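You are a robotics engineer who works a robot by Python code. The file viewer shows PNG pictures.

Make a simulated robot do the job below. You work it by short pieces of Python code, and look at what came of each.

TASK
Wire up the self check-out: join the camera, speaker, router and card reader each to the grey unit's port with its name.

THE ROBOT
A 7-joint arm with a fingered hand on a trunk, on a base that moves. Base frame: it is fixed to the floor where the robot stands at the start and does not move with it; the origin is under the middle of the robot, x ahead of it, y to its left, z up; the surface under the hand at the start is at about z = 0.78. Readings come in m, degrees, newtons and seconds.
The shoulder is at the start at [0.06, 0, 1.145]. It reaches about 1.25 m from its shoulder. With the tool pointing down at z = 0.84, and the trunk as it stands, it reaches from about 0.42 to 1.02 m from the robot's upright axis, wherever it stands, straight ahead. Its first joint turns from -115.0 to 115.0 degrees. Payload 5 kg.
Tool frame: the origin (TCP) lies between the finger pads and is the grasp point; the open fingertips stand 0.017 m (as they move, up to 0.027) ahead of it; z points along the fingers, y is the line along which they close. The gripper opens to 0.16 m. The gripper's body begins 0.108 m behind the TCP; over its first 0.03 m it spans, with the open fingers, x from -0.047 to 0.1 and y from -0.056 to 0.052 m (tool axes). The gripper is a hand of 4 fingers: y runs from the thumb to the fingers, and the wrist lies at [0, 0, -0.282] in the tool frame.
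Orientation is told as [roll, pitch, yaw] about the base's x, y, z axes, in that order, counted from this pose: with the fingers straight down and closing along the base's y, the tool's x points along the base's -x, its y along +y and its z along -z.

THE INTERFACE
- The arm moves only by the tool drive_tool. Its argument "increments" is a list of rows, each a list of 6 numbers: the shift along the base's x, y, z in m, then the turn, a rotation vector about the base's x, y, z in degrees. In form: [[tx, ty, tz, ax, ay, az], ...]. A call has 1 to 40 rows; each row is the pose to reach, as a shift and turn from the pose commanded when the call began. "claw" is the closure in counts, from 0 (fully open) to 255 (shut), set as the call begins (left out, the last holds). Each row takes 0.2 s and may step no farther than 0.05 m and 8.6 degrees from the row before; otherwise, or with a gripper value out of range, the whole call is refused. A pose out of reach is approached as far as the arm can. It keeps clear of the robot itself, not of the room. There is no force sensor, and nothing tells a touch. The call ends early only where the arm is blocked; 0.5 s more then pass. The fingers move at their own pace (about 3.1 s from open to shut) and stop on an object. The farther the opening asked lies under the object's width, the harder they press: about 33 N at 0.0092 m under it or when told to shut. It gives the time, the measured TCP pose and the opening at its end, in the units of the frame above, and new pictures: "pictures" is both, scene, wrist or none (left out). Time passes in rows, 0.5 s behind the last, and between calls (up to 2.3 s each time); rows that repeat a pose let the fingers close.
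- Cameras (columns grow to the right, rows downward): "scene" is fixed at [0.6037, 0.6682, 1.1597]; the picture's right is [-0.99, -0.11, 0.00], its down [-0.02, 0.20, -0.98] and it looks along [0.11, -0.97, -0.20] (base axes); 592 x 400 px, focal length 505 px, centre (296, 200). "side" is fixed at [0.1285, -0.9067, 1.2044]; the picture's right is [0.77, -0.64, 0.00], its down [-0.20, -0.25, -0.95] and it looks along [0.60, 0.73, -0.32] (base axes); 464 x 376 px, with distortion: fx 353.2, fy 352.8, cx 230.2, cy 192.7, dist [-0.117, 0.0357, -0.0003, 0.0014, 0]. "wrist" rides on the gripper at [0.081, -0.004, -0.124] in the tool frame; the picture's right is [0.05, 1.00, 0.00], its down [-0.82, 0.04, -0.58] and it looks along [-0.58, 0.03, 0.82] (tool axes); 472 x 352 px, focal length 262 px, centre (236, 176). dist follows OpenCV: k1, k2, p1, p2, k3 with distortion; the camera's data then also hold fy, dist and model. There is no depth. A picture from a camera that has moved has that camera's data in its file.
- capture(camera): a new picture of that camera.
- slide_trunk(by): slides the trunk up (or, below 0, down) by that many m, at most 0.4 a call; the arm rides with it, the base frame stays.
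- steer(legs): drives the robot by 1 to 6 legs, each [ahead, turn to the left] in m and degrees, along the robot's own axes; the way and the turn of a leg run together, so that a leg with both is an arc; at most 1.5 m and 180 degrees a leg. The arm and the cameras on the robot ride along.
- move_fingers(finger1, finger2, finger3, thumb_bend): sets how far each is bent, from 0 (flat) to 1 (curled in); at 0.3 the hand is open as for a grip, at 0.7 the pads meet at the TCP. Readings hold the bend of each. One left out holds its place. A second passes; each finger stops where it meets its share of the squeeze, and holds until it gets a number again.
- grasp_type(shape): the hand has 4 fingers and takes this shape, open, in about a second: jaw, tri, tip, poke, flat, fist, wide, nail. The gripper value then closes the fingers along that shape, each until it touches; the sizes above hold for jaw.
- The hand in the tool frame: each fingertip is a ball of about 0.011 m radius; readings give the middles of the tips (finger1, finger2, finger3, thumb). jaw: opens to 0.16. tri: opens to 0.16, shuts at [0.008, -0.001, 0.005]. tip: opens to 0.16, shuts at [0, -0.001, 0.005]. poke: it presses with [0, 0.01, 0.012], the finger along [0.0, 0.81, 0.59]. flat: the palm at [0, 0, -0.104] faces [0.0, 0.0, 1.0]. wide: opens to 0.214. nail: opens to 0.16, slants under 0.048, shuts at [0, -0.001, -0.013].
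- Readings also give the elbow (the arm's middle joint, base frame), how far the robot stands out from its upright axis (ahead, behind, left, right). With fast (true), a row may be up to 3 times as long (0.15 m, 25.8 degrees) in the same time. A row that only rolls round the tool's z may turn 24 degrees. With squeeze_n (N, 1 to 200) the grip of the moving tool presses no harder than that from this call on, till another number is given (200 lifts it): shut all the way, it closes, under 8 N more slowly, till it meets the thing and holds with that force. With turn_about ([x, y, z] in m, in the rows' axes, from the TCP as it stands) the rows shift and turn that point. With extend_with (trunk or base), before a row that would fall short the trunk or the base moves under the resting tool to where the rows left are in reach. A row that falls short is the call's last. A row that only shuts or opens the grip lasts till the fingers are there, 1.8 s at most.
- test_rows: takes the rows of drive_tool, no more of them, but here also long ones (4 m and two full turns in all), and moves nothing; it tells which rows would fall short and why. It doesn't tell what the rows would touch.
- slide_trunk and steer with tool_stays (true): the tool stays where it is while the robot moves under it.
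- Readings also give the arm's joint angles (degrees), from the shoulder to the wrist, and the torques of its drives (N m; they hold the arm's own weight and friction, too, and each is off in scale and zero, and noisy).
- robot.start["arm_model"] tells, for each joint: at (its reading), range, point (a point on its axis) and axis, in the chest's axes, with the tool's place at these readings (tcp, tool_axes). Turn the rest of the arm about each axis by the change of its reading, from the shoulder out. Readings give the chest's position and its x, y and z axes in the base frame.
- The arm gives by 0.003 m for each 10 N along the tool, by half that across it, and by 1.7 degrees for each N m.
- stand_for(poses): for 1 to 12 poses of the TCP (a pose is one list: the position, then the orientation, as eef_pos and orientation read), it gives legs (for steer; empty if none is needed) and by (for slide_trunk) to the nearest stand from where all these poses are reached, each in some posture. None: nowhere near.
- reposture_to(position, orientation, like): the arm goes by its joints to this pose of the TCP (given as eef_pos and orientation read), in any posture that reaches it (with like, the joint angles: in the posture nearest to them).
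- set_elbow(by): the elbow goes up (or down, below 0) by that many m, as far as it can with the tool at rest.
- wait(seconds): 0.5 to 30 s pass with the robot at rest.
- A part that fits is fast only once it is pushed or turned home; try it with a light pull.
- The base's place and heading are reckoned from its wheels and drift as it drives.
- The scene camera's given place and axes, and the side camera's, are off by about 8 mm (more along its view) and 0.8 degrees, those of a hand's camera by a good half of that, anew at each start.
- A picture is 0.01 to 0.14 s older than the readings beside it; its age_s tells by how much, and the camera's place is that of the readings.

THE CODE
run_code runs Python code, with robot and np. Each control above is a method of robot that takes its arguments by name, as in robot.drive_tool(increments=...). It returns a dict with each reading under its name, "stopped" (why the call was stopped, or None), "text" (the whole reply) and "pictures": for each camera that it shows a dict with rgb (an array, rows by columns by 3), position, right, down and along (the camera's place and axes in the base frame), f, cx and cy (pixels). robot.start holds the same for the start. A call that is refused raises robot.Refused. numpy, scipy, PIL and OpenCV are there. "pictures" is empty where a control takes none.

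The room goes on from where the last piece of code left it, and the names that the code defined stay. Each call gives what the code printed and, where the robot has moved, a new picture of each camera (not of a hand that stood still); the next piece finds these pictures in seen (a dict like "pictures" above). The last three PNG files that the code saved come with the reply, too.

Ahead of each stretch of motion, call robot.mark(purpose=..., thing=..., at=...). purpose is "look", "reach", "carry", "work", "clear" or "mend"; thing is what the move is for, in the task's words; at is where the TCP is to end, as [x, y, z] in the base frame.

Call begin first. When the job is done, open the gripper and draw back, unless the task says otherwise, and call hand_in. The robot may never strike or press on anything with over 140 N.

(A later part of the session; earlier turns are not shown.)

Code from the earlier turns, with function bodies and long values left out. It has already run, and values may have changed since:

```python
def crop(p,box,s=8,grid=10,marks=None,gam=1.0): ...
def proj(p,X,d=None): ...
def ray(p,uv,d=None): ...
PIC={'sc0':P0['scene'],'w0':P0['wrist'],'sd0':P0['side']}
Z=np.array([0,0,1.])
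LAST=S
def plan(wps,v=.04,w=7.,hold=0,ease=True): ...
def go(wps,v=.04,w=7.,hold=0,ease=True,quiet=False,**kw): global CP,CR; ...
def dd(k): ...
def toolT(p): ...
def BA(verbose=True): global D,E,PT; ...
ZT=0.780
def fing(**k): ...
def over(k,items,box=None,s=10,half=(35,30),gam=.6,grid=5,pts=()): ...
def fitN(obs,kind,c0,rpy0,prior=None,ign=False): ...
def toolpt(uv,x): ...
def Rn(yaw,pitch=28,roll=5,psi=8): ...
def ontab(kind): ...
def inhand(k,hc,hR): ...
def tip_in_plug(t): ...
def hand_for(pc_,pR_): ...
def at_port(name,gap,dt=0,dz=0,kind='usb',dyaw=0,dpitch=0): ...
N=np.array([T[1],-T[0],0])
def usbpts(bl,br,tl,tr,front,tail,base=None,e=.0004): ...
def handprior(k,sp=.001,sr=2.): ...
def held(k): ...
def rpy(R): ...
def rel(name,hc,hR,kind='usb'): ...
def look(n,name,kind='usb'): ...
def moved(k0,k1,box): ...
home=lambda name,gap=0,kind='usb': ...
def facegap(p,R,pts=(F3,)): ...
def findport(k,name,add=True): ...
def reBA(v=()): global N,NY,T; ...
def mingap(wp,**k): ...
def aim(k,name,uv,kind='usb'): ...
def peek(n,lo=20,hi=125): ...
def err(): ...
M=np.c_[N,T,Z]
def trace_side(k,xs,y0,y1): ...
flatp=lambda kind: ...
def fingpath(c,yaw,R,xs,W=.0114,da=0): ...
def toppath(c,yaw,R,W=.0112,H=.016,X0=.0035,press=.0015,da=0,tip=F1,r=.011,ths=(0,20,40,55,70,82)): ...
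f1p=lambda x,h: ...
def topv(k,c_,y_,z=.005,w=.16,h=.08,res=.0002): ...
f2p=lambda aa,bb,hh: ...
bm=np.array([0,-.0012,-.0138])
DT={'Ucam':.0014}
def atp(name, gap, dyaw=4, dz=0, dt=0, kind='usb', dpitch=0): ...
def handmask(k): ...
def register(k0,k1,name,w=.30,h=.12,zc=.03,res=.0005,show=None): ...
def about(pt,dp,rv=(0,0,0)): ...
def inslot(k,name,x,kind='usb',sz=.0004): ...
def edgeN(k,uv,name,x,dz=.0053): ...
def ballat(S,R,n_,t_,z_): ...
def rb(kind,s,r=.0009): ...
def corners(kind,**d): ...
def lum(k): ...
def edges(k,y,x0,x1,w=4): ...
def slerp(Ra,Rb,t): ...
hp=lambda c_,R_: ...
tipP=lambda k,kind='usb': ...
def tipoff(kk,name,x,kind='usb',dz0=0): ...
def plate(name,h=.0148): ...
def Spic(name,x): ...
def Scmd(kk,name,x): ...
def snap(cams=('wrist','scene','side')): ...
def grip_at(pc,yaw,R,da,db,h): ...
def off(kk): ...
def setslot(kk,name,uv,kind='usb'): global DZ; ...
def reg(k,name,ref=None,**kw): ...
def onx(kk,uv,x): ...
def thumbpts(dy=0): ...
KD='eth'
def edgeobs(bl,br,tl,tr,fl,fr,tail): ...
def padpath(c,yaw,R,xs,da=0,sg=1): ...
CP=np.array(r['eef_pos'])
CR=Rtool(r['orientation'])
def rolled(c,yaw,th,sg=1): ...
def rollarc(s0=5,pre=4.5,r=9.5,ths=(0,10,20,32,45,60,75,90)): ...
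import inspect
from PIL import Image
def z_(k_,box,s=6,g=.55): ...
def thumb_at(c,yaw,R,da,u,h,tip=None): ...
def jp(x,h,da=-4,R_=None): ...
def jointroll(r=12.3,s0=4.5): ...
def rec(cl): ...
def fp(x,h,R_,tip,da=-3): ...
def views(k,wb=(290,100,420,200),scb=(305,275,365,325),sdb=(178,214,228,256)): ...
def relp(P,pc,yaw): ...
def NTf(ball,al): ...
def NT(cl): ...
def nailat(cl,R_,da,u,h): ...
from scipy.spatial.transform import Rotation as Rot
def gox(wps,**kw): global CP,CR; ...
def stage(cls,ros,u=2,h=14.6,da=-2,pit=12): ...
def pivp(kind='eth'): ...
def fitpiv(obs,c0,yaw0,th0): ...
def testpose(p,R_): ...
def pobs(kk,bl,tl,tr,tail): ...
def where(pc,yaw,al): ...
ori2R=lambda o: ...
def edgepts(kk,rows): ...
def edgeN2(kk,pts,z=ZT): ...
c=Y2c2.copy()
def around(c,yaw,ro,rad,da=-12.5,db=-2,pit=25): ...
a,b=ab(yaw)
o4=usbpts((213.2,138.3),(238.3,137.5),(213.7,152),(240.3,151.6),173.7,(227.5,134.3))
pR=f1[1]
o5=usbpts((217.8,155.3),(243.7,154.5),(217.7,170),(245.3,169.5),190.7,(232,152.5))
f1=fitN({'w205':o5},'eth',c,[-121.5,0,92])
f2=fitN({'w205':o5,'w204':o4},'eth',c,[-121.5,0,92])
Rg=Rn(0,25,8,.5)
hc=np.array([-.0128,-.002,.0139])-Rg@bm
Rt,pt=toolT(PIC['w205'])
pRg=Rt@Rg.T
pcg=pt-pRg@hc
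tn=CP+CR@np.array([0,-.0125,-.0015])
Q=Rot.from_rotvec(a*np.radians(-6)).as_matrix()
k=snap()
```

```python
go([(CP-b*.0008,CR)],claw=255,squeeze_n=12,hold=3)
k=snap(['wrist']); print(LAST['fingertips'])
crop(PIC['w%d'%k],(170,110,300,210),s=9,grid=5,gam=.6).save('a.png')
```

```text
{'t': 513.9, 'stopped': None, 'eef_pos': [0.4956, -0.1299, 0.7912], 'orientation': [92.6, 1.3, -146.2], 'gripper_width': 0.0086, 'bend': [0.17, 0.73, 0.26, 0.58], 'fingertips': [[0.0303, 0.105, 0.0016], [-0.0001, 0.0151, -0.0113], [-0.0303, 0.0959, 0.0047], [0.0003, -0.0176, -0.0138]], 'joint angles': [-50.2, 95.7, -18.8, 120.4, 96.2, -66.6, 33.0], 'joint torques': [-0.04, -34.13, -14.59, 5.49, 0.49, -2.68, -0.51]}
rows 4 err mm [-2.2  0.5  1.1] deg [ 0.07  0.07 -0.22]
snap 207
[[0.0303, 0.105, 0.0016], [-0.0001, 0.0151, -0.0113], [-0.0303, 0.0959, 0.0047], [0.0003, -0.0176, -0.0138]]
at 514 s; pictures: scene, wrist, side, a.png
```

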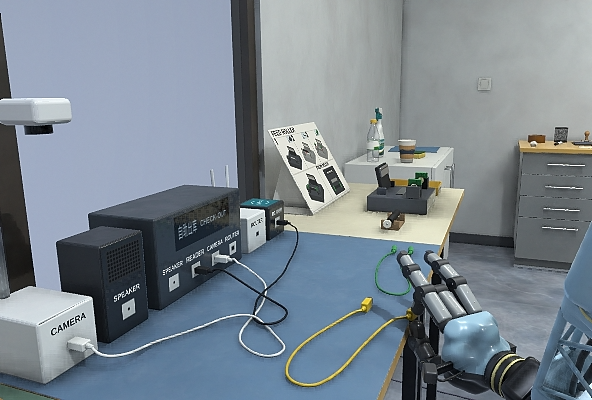

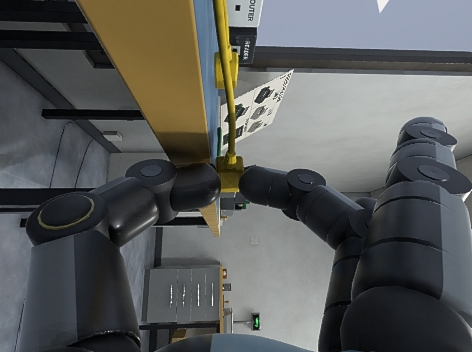

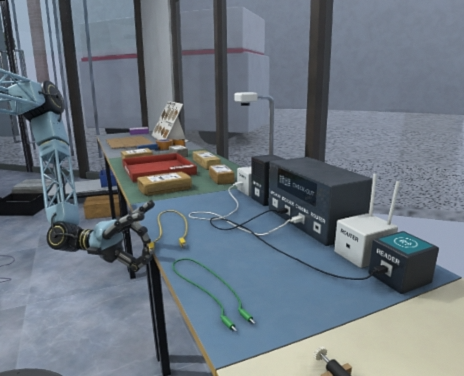

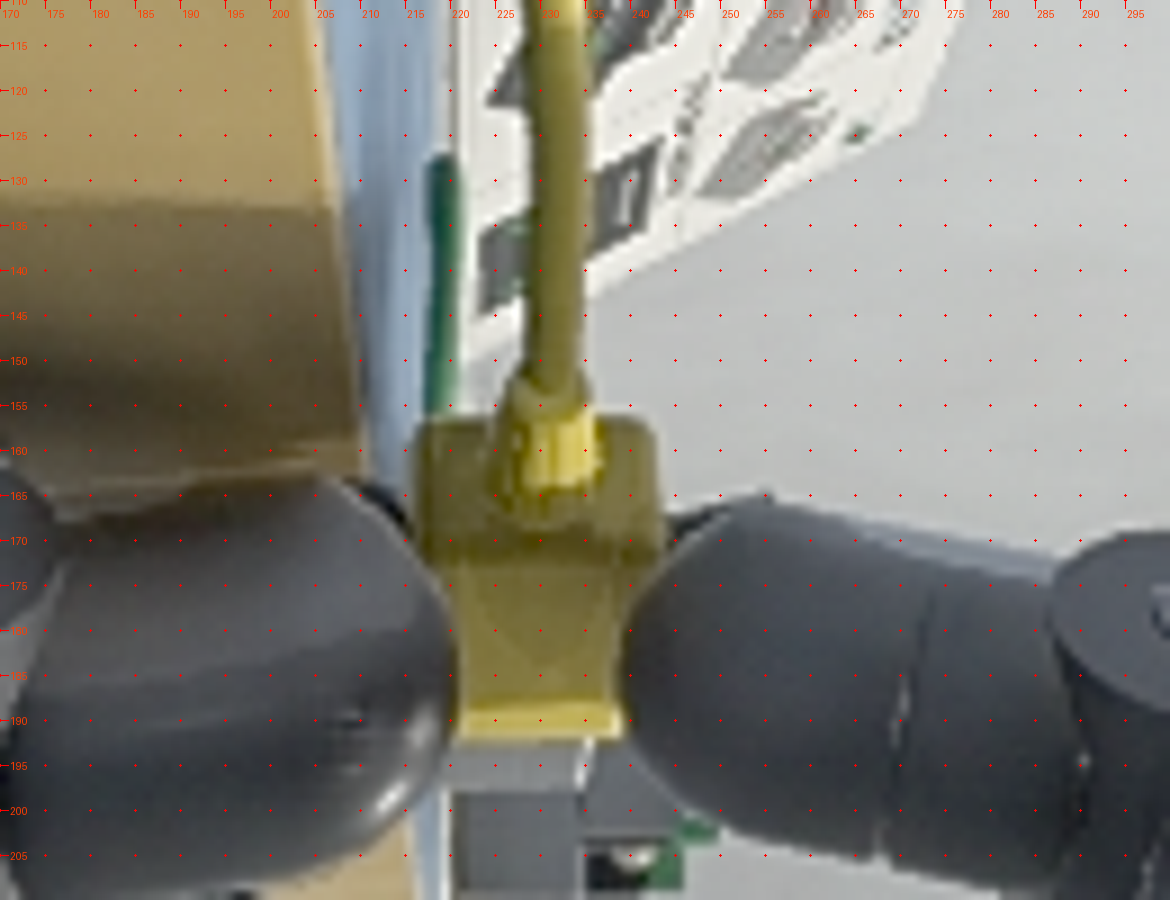

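```python
robot.mark(purpose='carry',thing='yellow router cable plug',at=[.775,-.49,.83])
go([(CP,CR)],claw=255,squeeze_n=28,hold=1,quiet=True)
go([(CP-N*.005+Z*.006,CR),(CP-N*.006+Z*.035,CR)],v=[.004,.012],quiet=True)
fing(finger1=0,finger3=0)
k=snap(); print(LAST['fingertips'],LAST['gripper_width'])
crop(PIC['w%d'%k],(170,110,300,210),s=9,grid=5,gam=.6).save('a.png')
```

```text
517.4 0.1324 [0.0, 0.73, 0.0, 0.59] [[0.0291, 0.1262, -0.0157], [0.0001, 0.0145, -0.0119], [-0.0297, 0.1253, -0.0148], [0.0005, -0.0176, -0.013]] [0.4922, -0.1287, 0.8246] [92.6, 1.4, -146.2]
snap 208
[[0.0291, 0.1262, -0.0157], [0.0001, 0.0145, -0.0119], [-0.0297, 0.1253, -0.0148], [0.0005, -0.0176, -0.013]] 0.1324
at 517 s; pictures: scene, wrist, side, a.png
```

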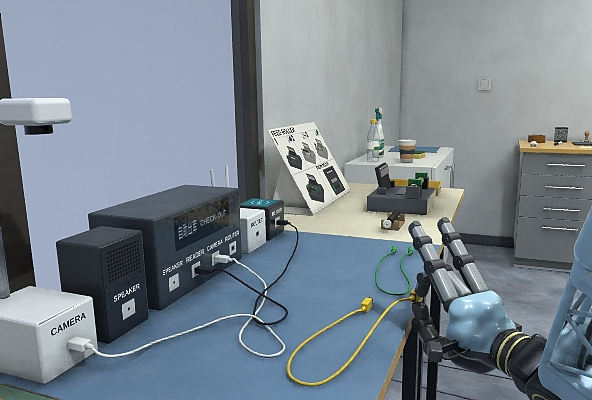

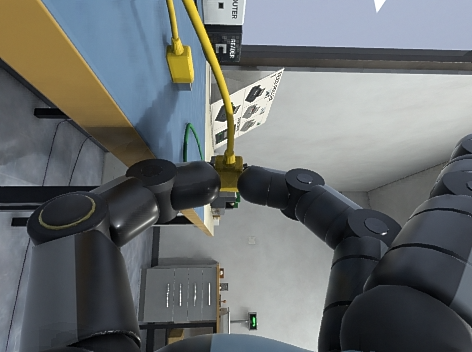

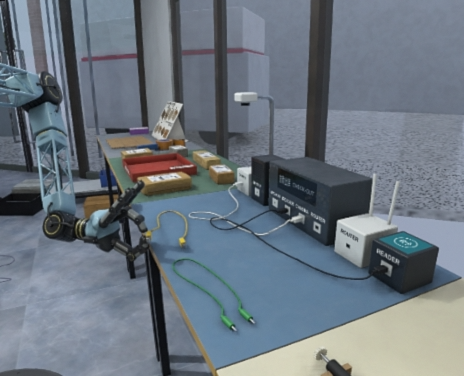

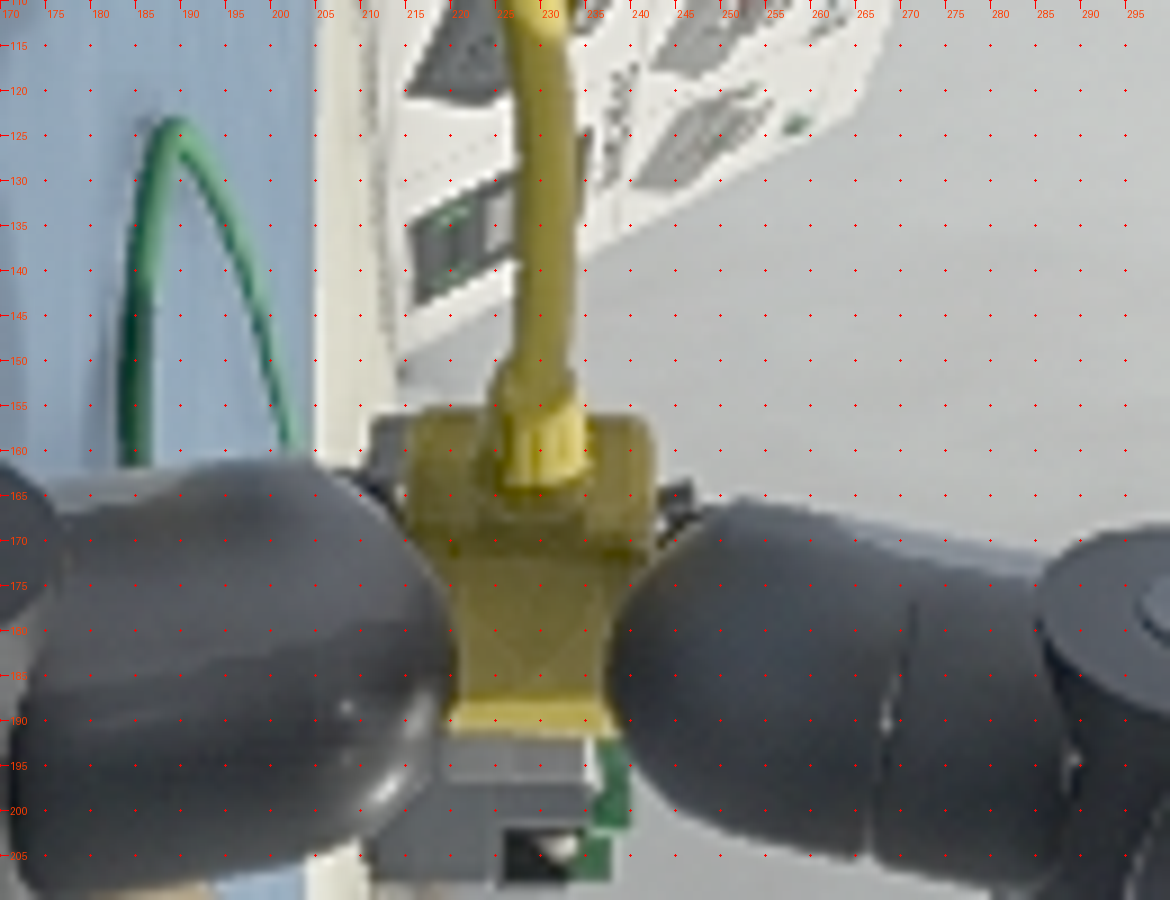

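```python
o8=usbpts((215.4,155.4),(242.3,156),(214.7,170.7),(243,171.3),191.7,(229.3,152.7))
f8=fitN({'w208':o8},'eth',c+Z*.035,[-121.5,0,88])
Rt,pt=toolT(PIC['w208']); bmw=pt+Rt@bm
print('ball mid in plug frame',(f8[1].T@(bmw-f8[0])*1000).round(1),'rel R',Rot.from_matrix(f8[1].T@Rt@Rn(0,0,0,0).T).as_euler('yxz',degrees=True).round(1))
HC,HR=inhand('w208',*f8); print(HC,KD)
def pl(x,y,z,yw,ro,pi=0): return hand_for(np.array([x,y,z]),Rot.from_euler('xyz',[ro,pi,yw],degrees=True).as_matrix())
fin=atp('rtr',.045,dyaw=2.5,kind='eth')
wps=[pl(.505,-.15,.86,-117,62),pl(.55,-.20,.885,-100,28),pl(.62,-.31,.885,-68,5),pl(.70,-.43,.86,-32,0),fin]
rows=plan(wps,.03,7,0,True); print(len(rows)); print(robot.test_rows(increments=rows)['text'])
print(fin[0],rpy(fin[1]))
```

```text
[   0.4909   -0.1339    0.8247 -122.146     0.3176   91.2393] sd [0.2 2.1 0.4 0.9 1.6 1.1] [-0.2 -0.2  0.3 -0.3 -0.  -0.5 -0.1 -0.6  0.4  0.1  1.2]
ball mid in plug frame [-9.6 -0.3 14. ] rel R [-24.2   1.7   0. ]
[-0.0031 -0.0013  0.0029] eth
26
every row is in reach
fingertips at the last pose, as now bent (base frame): [[0.765, -0.359, 0.826], [0.767, -0.475, 0.831], [0.818, -0.374, 0.85], [0.759, -0.506, 0.832]]
[ 0.7691 -0.4887  0.8206] [165.6624  24.1525 178.0905]
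at 517 s; pictures: scene, wrist, side
```

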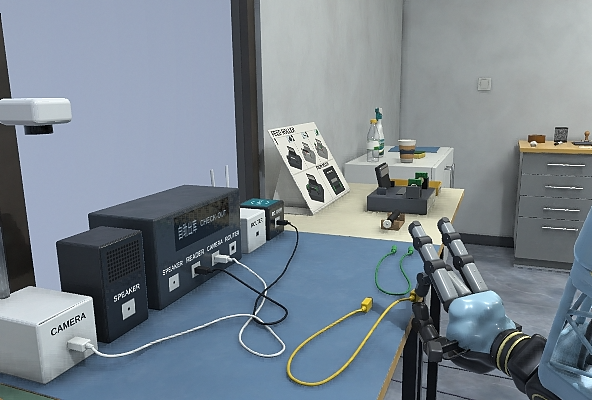

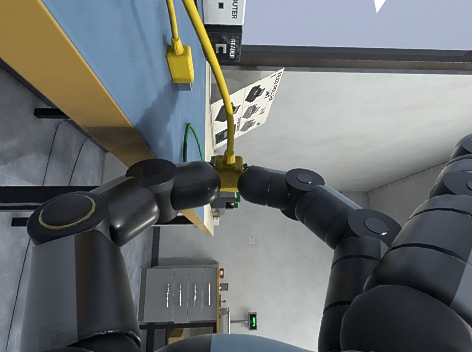

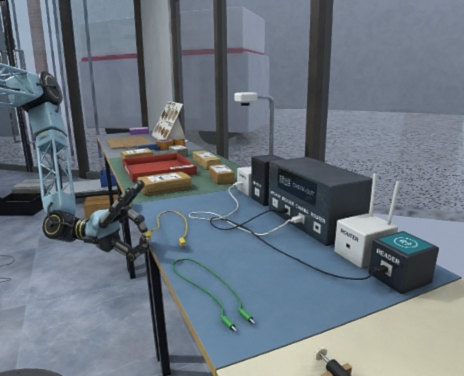

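```python
robot.mark(purpose='carry',thing='yellow router cable plug',at=[float(x) for x in fin[0]])
go(wps,v=.028,w=6.5,hold=1)
k=snap(); print(LAST['fingertips'])
crop(PIC['w%d'%k],(160,120,310,260),s=8,grid=5,gam=.7).save('a.png')
Image.fromarray(PIC['sd%d'%k]['rgb']).crop((120,170,440,340)).resize((1440,765),Image.LANCZOS).save('b.png')
```

```text
{'t': 523.8, 'stopped': None, 'eef_pos': [0.7678, -0.4904, 0.8194], 'orientation': [2.0, -24.1, -14.4], 'gripper_width': 0.1326, 'bend': [0.0, 0.73, 0.0, 0.59], 'fingertips': [[0.0291, 0.1262, -0.0157], [0.0001, 0.0145, -0.0119], [-0.0295, 0.1262, -0.0163], [0.0005, -0.0176, -0.013]], 'joint angles': [61.6, 70.0, 37.1, 83.2, -59.5, 21.3, -74.5], 'joint torques': [-0.4, -49.46, 5.93, -9.84, -0.02, -1.43, -0.43]}
rows 29 err mm [-1.3 -1.7 -1.2] deg [ 0.09  0.03 -0.03]
snap 209
[[0.0291, 0.1262, -0.0157], [0.0001, 0.0145, -0.0119], [-0.0295, 0.1262, -0.0163], [0.0005, -0.0176, -0.013]]
at 524 s; pictures: scene, wrist, side, a.png, b.png
```

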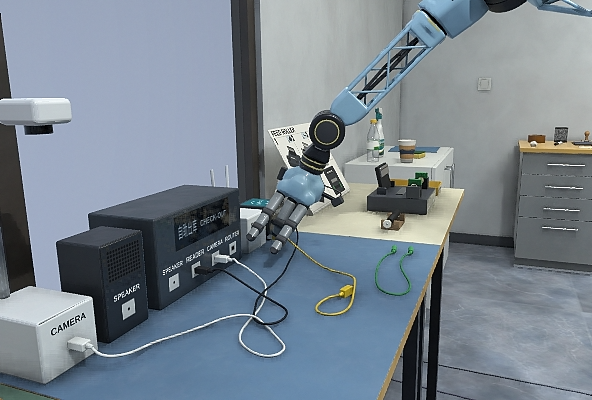

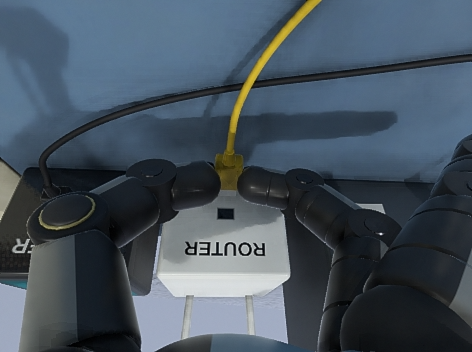

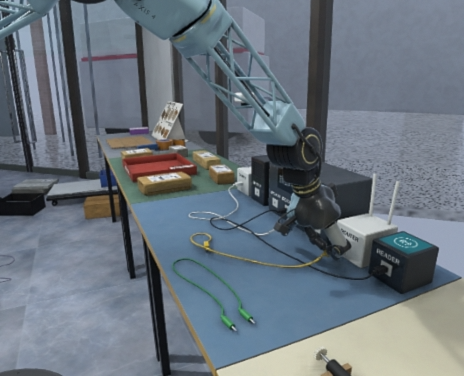

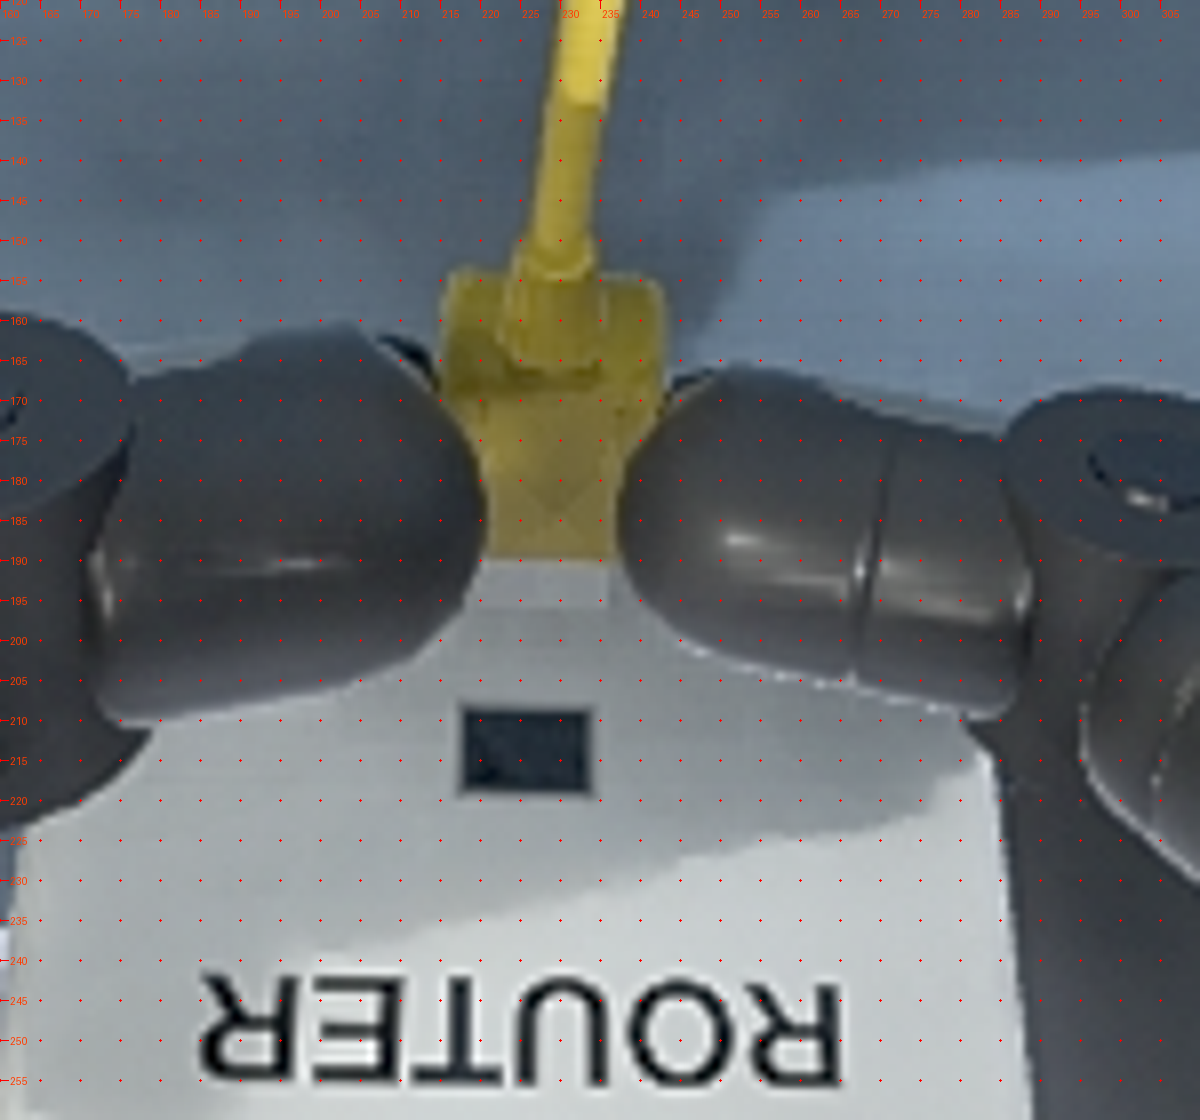

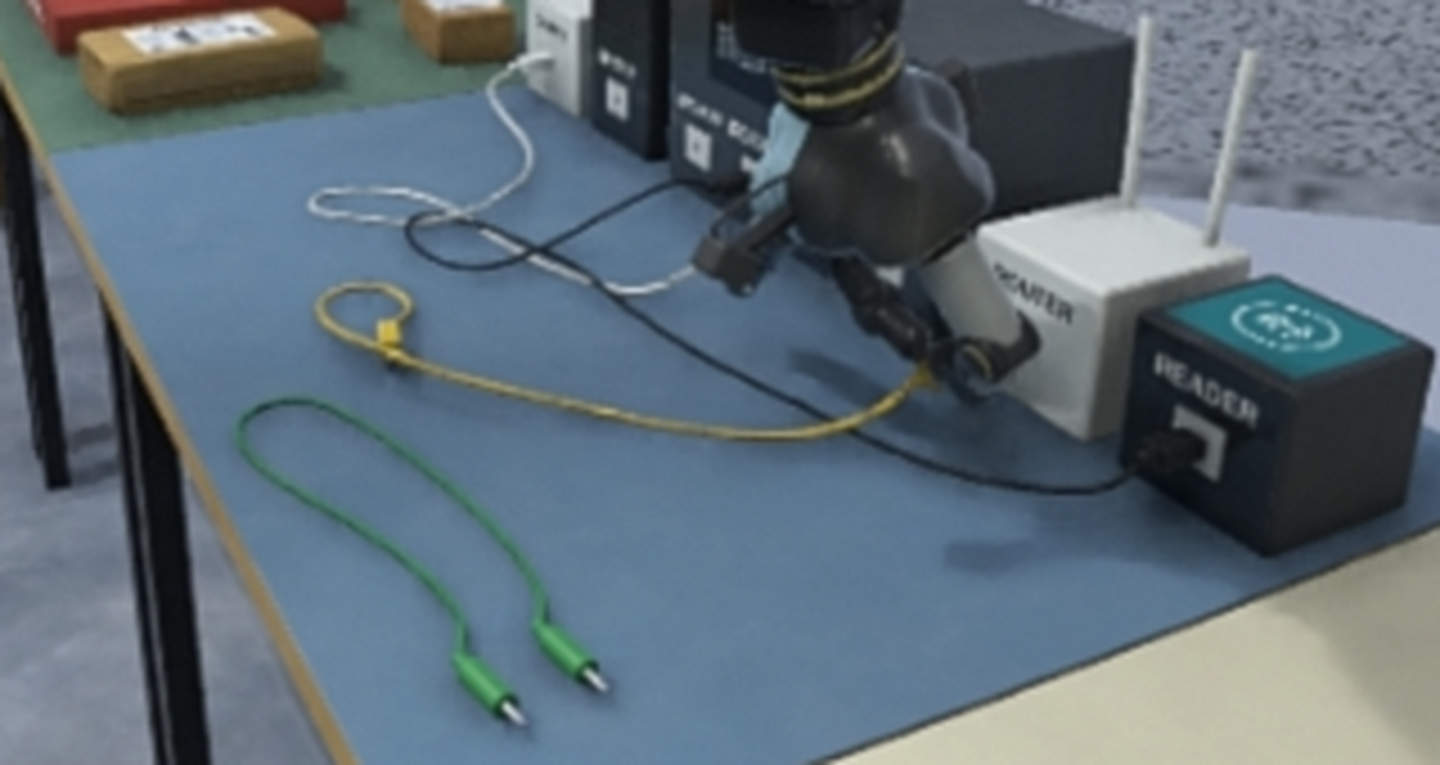

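```python
P0=CP.copy(); hb=(CP+CR@bm)[2]-ZT; print(hb)
robot.mark(purpose='work',thing='yellow router cable plug (seat it in the grip)',at=[float(x) for x in CP-Z*(hb-.0175)])
go([(CP-Z*(hb-.027),CR),(CP-Z*(hb-.0178),CR)],v=[.012,.004],hold=1)
k=snap(['wrist']); print(LAST['fingertips'],LAST['joint torques'])
crop(PIC['w%d'%k],(170,110,300,210),s=9,grid=5,gam=.6).save('a.png')
```

```text
0.053172410265693526
{'t': 525.3, 'stopped': None, 'eef_pos': [0.7691, -0.4899, 0.7891], 'orientation': [1.7, -24.3, -14.4], 'gripper_width': 0.1324, 'bend': [0.0, 0.73, 0.0, 0.59], 'fingertips': [[0.0291, 0.1262, -0.0157], [-0.0001, 0.015, -0.0107], [-0.0295, 0.1262, -0.0163], [0.0005, -0.0176, -0.013]], 'joint angles': [60.2, 72.4, 35.1, 81.5, -60.1, 19.3, -74.0], 'joint torques': [0.64, -44.12, 2.29, -8.47, -0.04, -0.54, -0.41]}
rows 7 err mm [-0.  -1.2  3.8] deg [-0.22 -0.1  -0.15]
snap 210
[[0.0291, 0.1262, -0.0157], [-0.0001, 0.015, -0.0107], [-0.0295, 0.1262, -0.0163], [0.0005, -0.0176, -0.013]] [0.64, -44.12, 2.29, -8.47, -0.04, -0.54, -0.41]
at 525 s; pictures: scene, wrist, side, a.png
```

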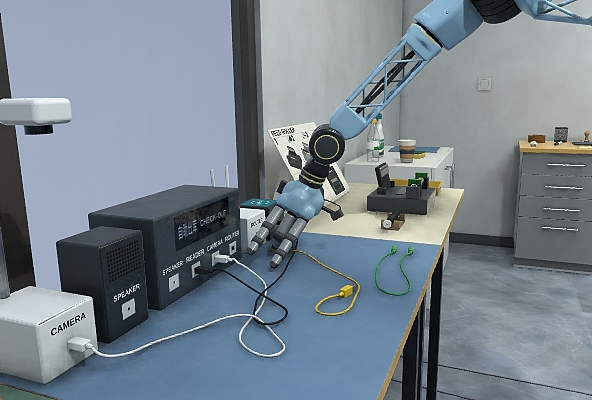

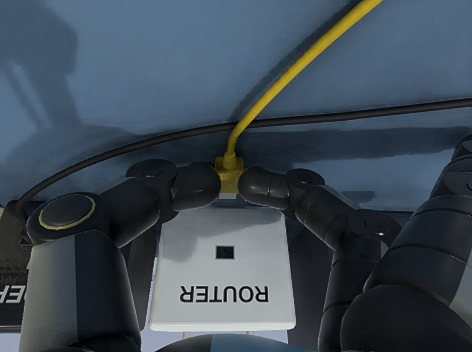

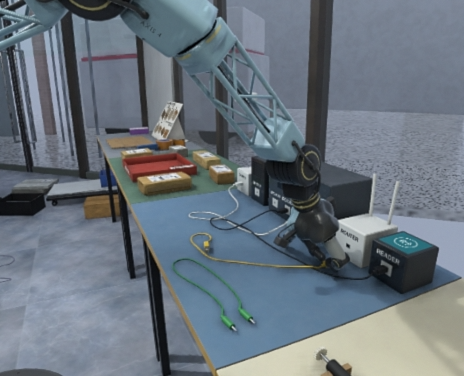

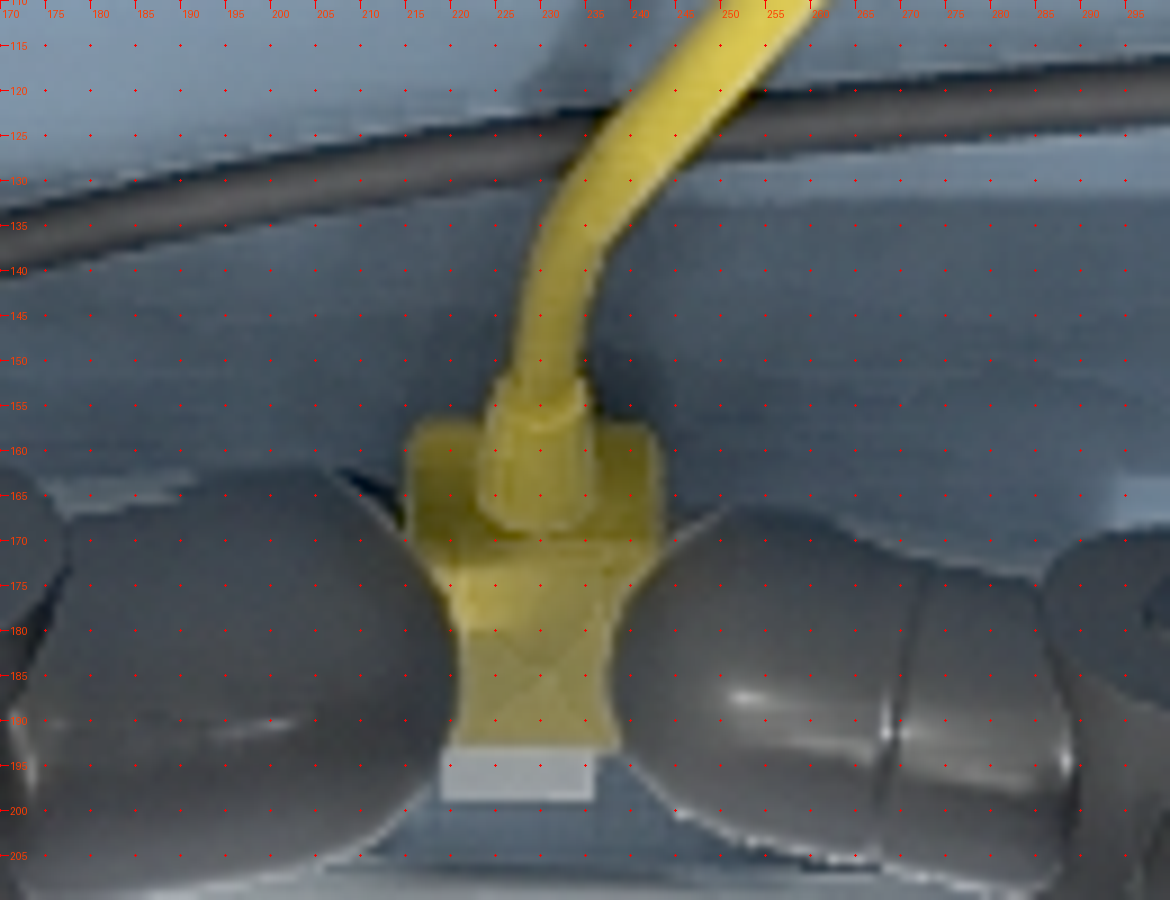

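```python
o10=usbpts((215.5,157.2),(242.8,157),(215,172.5),(243.8,172.3),193.2,(229.8,154))
c0=np.array([.772,-.491,.786])
for pr in (None,ontab('eth')):
    f_=fitN({'w210':o10},'eth',c0,[-14,0,0],pr)
    Rt,pt=toolT(PIC['w210']); bmw=pt+Rt@bm
    print('ball mid in plug frame',(f_[1].T@(bmw-f_[0])*1000).round(1),'rel R',Rot.from_matrix(f_[1].T@Rt@Rn(0,0,0,0).T).as_euler('yxz',degrees=True).round(1))
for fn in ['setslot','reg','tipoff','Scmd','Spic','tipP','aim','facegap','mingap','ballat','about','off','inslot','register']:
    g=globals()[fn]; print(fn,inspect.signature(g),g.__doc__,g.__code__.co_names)
# slot from the two pictures
for kk,uv in [('w209',(225.7,214)),('w210',(225,252.5))]:
    c_,v_=ray(PIC[kk],uv,dd(kk)); P=PT['rtr']; s=(P-c_)@N/(v_@N); q=c_+s*v_-P; print(kk,(q@M*1000).round(1))
crop(PIC['w210'],(205,235,245,270),s=20,grid=5,gam=.8).save('a.png')
```

```text
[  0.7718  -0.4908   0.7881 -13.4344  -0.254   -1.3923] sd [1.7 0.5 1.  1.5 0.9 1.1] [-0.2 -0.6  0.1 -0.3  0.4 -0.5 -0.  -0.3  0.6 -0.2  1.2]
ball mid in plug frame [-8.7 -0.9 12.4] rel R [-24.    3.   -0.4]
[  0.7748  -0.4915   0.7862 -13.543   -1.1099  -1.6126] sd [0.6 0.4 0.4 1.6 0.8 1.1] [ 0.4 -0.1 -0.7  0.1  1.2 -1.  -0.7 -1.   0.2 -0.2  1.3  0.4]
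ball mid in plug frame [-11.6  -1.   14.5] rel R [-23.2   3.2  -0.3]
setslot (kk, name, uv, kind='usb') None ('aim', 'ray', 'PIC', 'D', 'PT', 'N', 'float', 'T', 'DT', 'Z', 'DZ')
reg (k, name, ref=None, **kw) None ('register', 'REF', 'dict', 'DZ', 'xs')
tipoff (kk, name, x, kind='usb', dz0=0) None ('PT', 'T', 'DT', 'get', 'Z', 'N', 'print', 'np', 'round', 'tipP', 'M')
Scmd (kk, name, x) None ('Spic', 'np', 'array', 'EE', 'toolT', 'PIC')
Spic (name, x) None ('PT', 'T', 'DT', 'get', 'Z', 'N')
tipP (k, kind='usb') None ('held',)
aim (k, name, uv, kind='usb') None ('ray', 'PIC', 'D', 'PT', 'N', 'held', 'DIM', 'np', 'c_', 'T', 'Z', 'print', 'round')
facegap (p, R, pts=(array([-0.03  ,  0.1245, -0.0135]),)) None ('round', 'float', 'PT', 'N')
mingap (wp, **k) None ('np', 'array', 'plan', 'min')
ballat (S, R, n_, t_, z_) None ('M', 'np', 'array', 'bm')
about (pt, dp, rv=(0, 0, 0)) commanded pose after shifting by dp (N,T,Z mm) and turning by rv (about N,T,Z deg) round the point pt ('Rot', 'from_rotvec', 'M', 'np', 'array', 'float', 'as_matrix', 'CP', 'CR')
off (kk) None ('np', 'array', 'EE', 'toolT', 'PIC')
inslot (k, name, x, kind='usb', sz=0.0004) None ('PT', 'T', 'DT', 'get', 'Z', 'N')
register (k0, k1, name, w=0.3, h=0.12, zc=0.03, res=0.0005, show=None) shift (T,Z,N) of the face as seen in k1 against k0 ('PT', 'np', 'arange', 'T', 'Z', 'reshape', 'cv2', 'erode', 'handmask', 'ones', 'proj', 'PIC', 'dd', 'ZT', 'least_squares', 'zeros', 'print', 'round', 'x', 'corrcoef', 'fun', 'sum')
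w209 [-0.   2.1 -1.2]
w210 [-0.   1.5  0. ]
at 525 s; pictures: a.png
```

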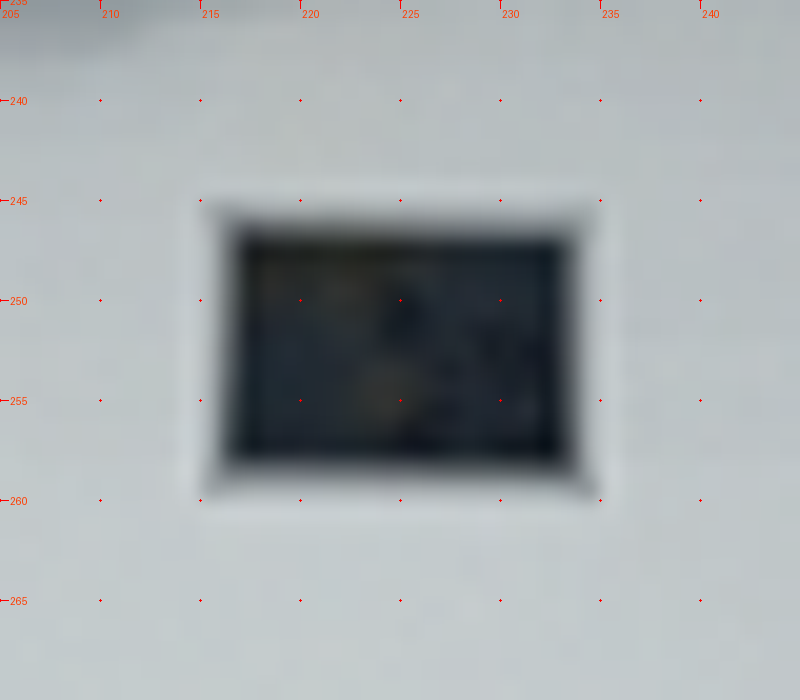

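```python
HC,HR=inhand('w210',*f_)
DT['rtr']=.0018
tgt=atp('rtr',.018,dyaw=2.5,kind='eth')
print(facegap(*atp('rtr',-.005,dyaw=2.5,kind='eth')))
robot.mark(purpose='work',thing='yellow cable into the ROUTER box port',at=[float(x) for x in atp('rtr',-.006,dyaw=2.5,kind='eth')[0]])
go([(CP+Z*.02+N*.005,slerp(CR,tgt[1],.5)),tgt],v=.012,hold=1)
k=snap(['wrist']); err()
crop(PIC['w%d'%k],(190,140,270,230),s=12,grid=5,gam=.8).save('a.png')
```

```text
[-0.003]
{'t': 527.1, 'stopped': None, 'eef_pos': [0.7918, -0.496, 0.8215], 'orientation': [3.5, -23.4, -15.1], 'gripper_width': 0.132, 'bend': [0.0, 0.73, 0.0, 0.59], 'fingertips': [[0.0291, 0.1262, -0.0157], [-0.0002, 0.0147, -0.0114], [-0.0295, 0.1262, -0.0163], [0.0005, -0.0176, -0.013]], 'joint angles': [61.6, 73.2, 40.8, 77.5, -56.2, 26.2, -79.6], 'joint torques': [0.46, -50.46, 6.79, -10.65, -0.01, -1.44, -0.38]}
rows 7 err mm [-1.2 -0.3  0.4] deg [-0.09 -0.26  0.2 ]
snap 211
short by N,T,Z [ 1.   0.6 -0.4]
at 527 s; pictures: scene, wrist, side, a.png
```

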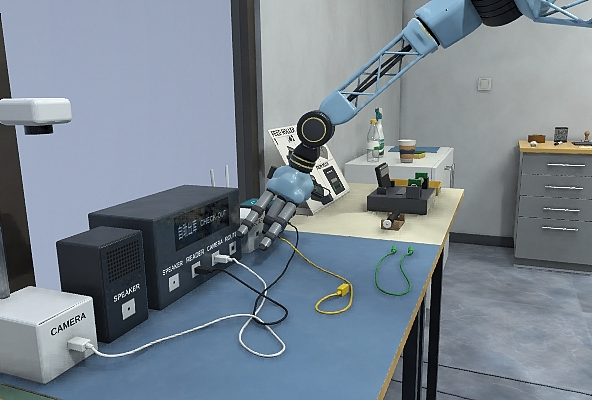

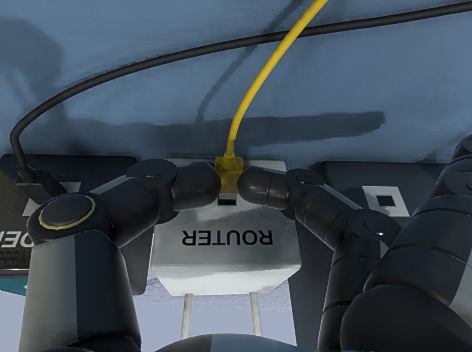

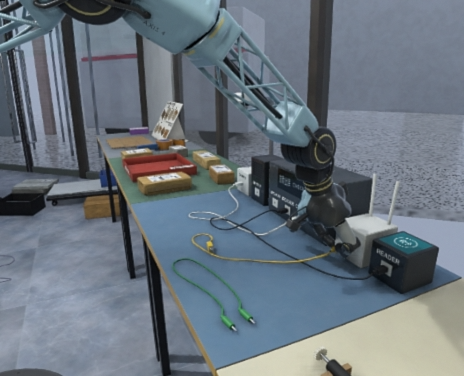

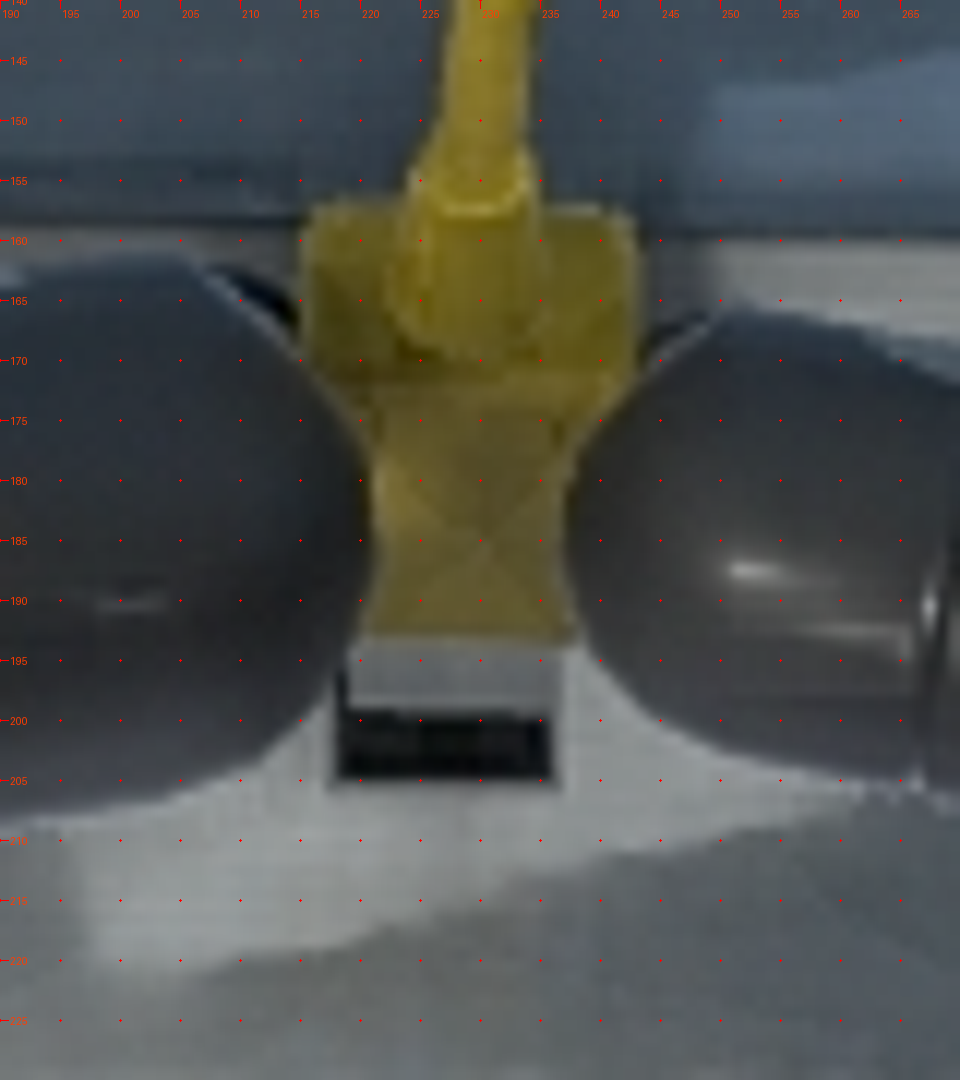

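```python
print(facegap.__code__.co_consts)
for g_ in (0,-.005):
    p_,R_=atp('rtr',g_,dyaw=2.5,kind='eth'); f3=p_+R_@np.array([-.0295,.1262,-.0163]); print(g_,((PT['Urtr']-f3)@N*1000).round(1),((PT['rtr']-f3)@N*1000).round(1), ((f3-PT['rtr'])@M*1000).round(1))
REF='w211'
# slot centre from its visible top edge (v=205.6) and sides
c_,v_=ray(PIC['w211'],(227.1,205.6),dd('w211')); P=PT['rtr']; s=(P-c_)@N/(v_@N); q=c_+s*v_-Z*.0046
uv=np.ravel(proj(PIC['w211'],q,dd('w211')))[:2]; print(uv,((q-P)@M*1000).round(1))
e_=setslot('w211','rtr',tuple(uv),'eth'); print(e_)
over('w211',[('eth',)+tuple(held('w211'))],box=(195,140,265,215),s=12).save('a.png')
```

```text
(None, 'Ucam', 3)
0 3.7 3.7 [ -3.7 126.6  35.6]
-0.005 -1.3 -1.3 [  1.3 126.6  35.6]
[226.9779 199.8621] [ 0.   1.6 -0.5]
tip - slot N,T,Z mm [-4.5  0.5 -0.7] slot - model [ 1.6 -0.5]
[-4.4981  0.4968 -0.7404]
at 527 s; pictures: a.png
```

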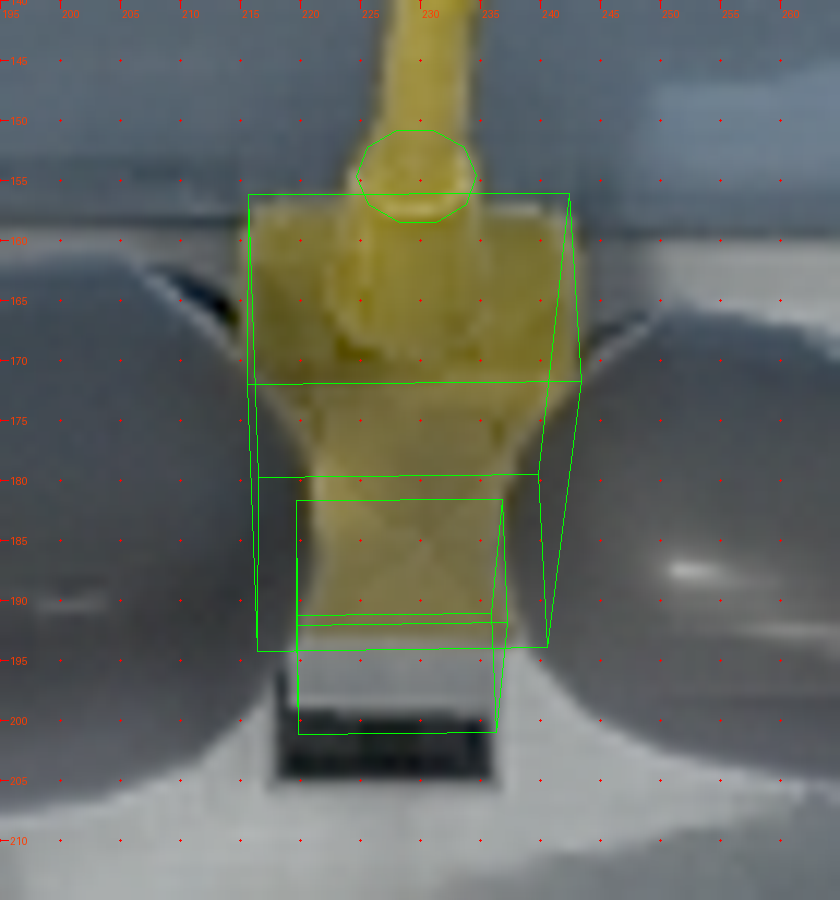

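```python
tp=tipP('w211','eth'); print(tp)
w1=about(tp,(4.5,-.5,.7),(0,0,1.5)); w2=about(tp,(8,-.5,.7),(0,0,1.5))
go([w1,w2],v=.003,hold=1)
k=snap(['wrist']); err(); print(LAST['joint torques'])
x=reg(k,'rtr'); tipoff('w%d'%k,'rtr',x,'eth')
crop(PIC['w%d'%k],(190,140,270,230),s=12,grid=5,gam=.8).save('a.png')
```

```text
[ 0.825  -0.5043  0.818 ]
{'t': 528.3, 'stopped': None, 'eef_pos': [0.7987, -0.498, 0.821], 'orientation': [3.5, -23.3, -13.8], 'gripper_width': 0.132, 'bend': [0.0, 0.73, 0.0, 0.59], 'fingertips': [[0.0291, 0.1262, -0.0157], [-0.0002, 0.0147, -0.0114], [-0.0295, 0.1262, -0.0163], [0.0005, -0.0176, -0.013]], 'joint angles': [61.9, 74.4, 42.2, 75.7, -55.7, 27.8, -82.5], 'joint torques': [1.43, -52.6, 7.25, -11.87, -0.31, -2.32, -0.4]}
rows 6 err mm [-1.6  1.2 -0.8] deg [-0.06 -0.17  0.  ]
snap 212
short by N,T,Z [ 1.9 -0.7  0.8]
[1.43, -52.6, 7.25, -11.87, -0.31, -2.32, -0.4]
face shift T,Z,N mm, roll,yaw [-0.96  1.47 -1.12 -0.38 -0.89] corr 0.91 19436
tip - slot N,T,Z [ 2.2  0.  -0.3]
at 528 s; pictures: scene, wrist, side, a.png
```

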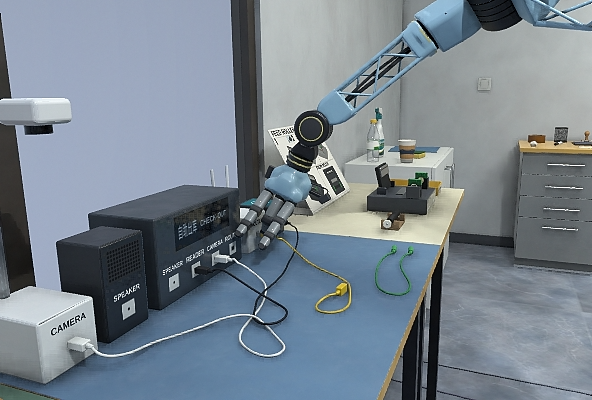

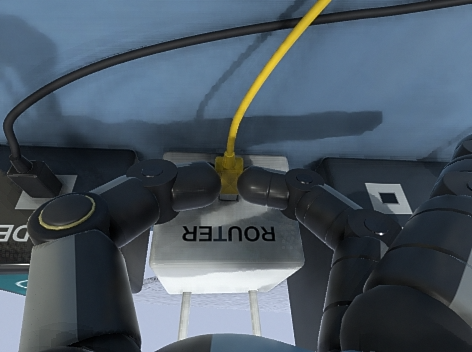

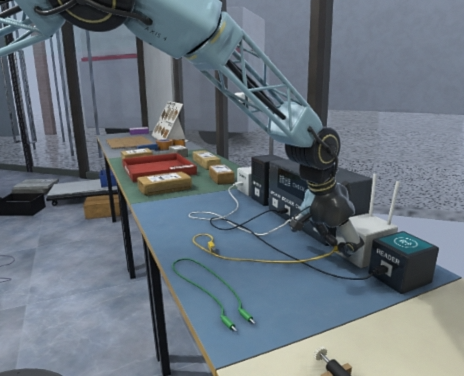

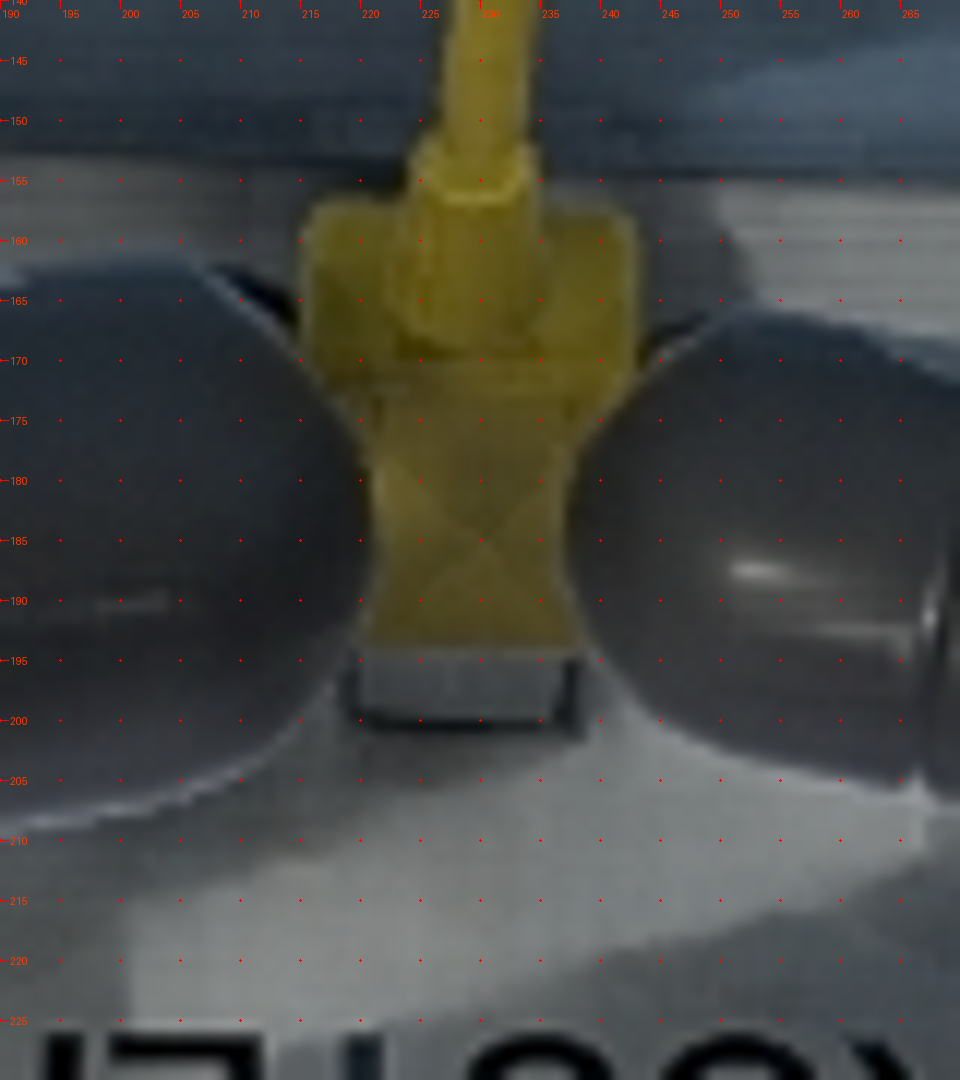

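```python
go([about(tp,(6,0,.3))],v=.006,ease=False,hold=1)
k=snap(['wrist']); err(); print(LAST['joint torques'],LAST['fingertips'])
x=reg(k,'rtr'); tipoff('w%d'%k,'rtr',x,'eth')
crop(PIC['w%d'%k],(190,140,270,230),s=12,grid=5,gam=.8).save('a.png')
```

```text
{'t': 529.2, 'stopped': None, 'eef_pos': [0.8046, -0.5009, 0.822], 'orientation': [3.5, -23.4, -13.8], 'gripper_width': 0.132, 'bend': [0.0, 0.73, 0.0, 0.59], 'fingertips': [[0.0291, 0.1262, -0.0157], [0.0005, 0.0151, -0.0112], [-0.0295, 0.1262, -0.0163], [0.0006, -0.0175, -0.0135]], 'joint angles': [61.6, 74.9, 42.6, 74.5, -55.4, 28.4, -83.2], 'joint torques': [0.88, -53.13, 8.81, -13.72, -0.24, -2.79, -0.4]}
rows 3 err mm [-1.5 -0.  -0.1] deg [-0.09 -0.26  0.  ]
snap 213
short by N,T,Z [1.4 0.4 0.1]
[0.88, -53.13, 8.81, -13.72, -0.24, -2.79, -0.4] [[0.0291, 0.1262, -0.0157], [0.0005, 0.0151, -0.0112], [-0.0295, 0.1262, -0.0163], [0.0006, -0.0175, -0.0135]]
face shift T,Z,N mm, roll,yaw [-0.93  1.16 -1.31 -0.43 -0.9 ] corr 0.93 17748
tip - slot N,T,Z [8.1 0.2 0.3]
at 529 s; pictures: scene, wrist, side, a.png
```

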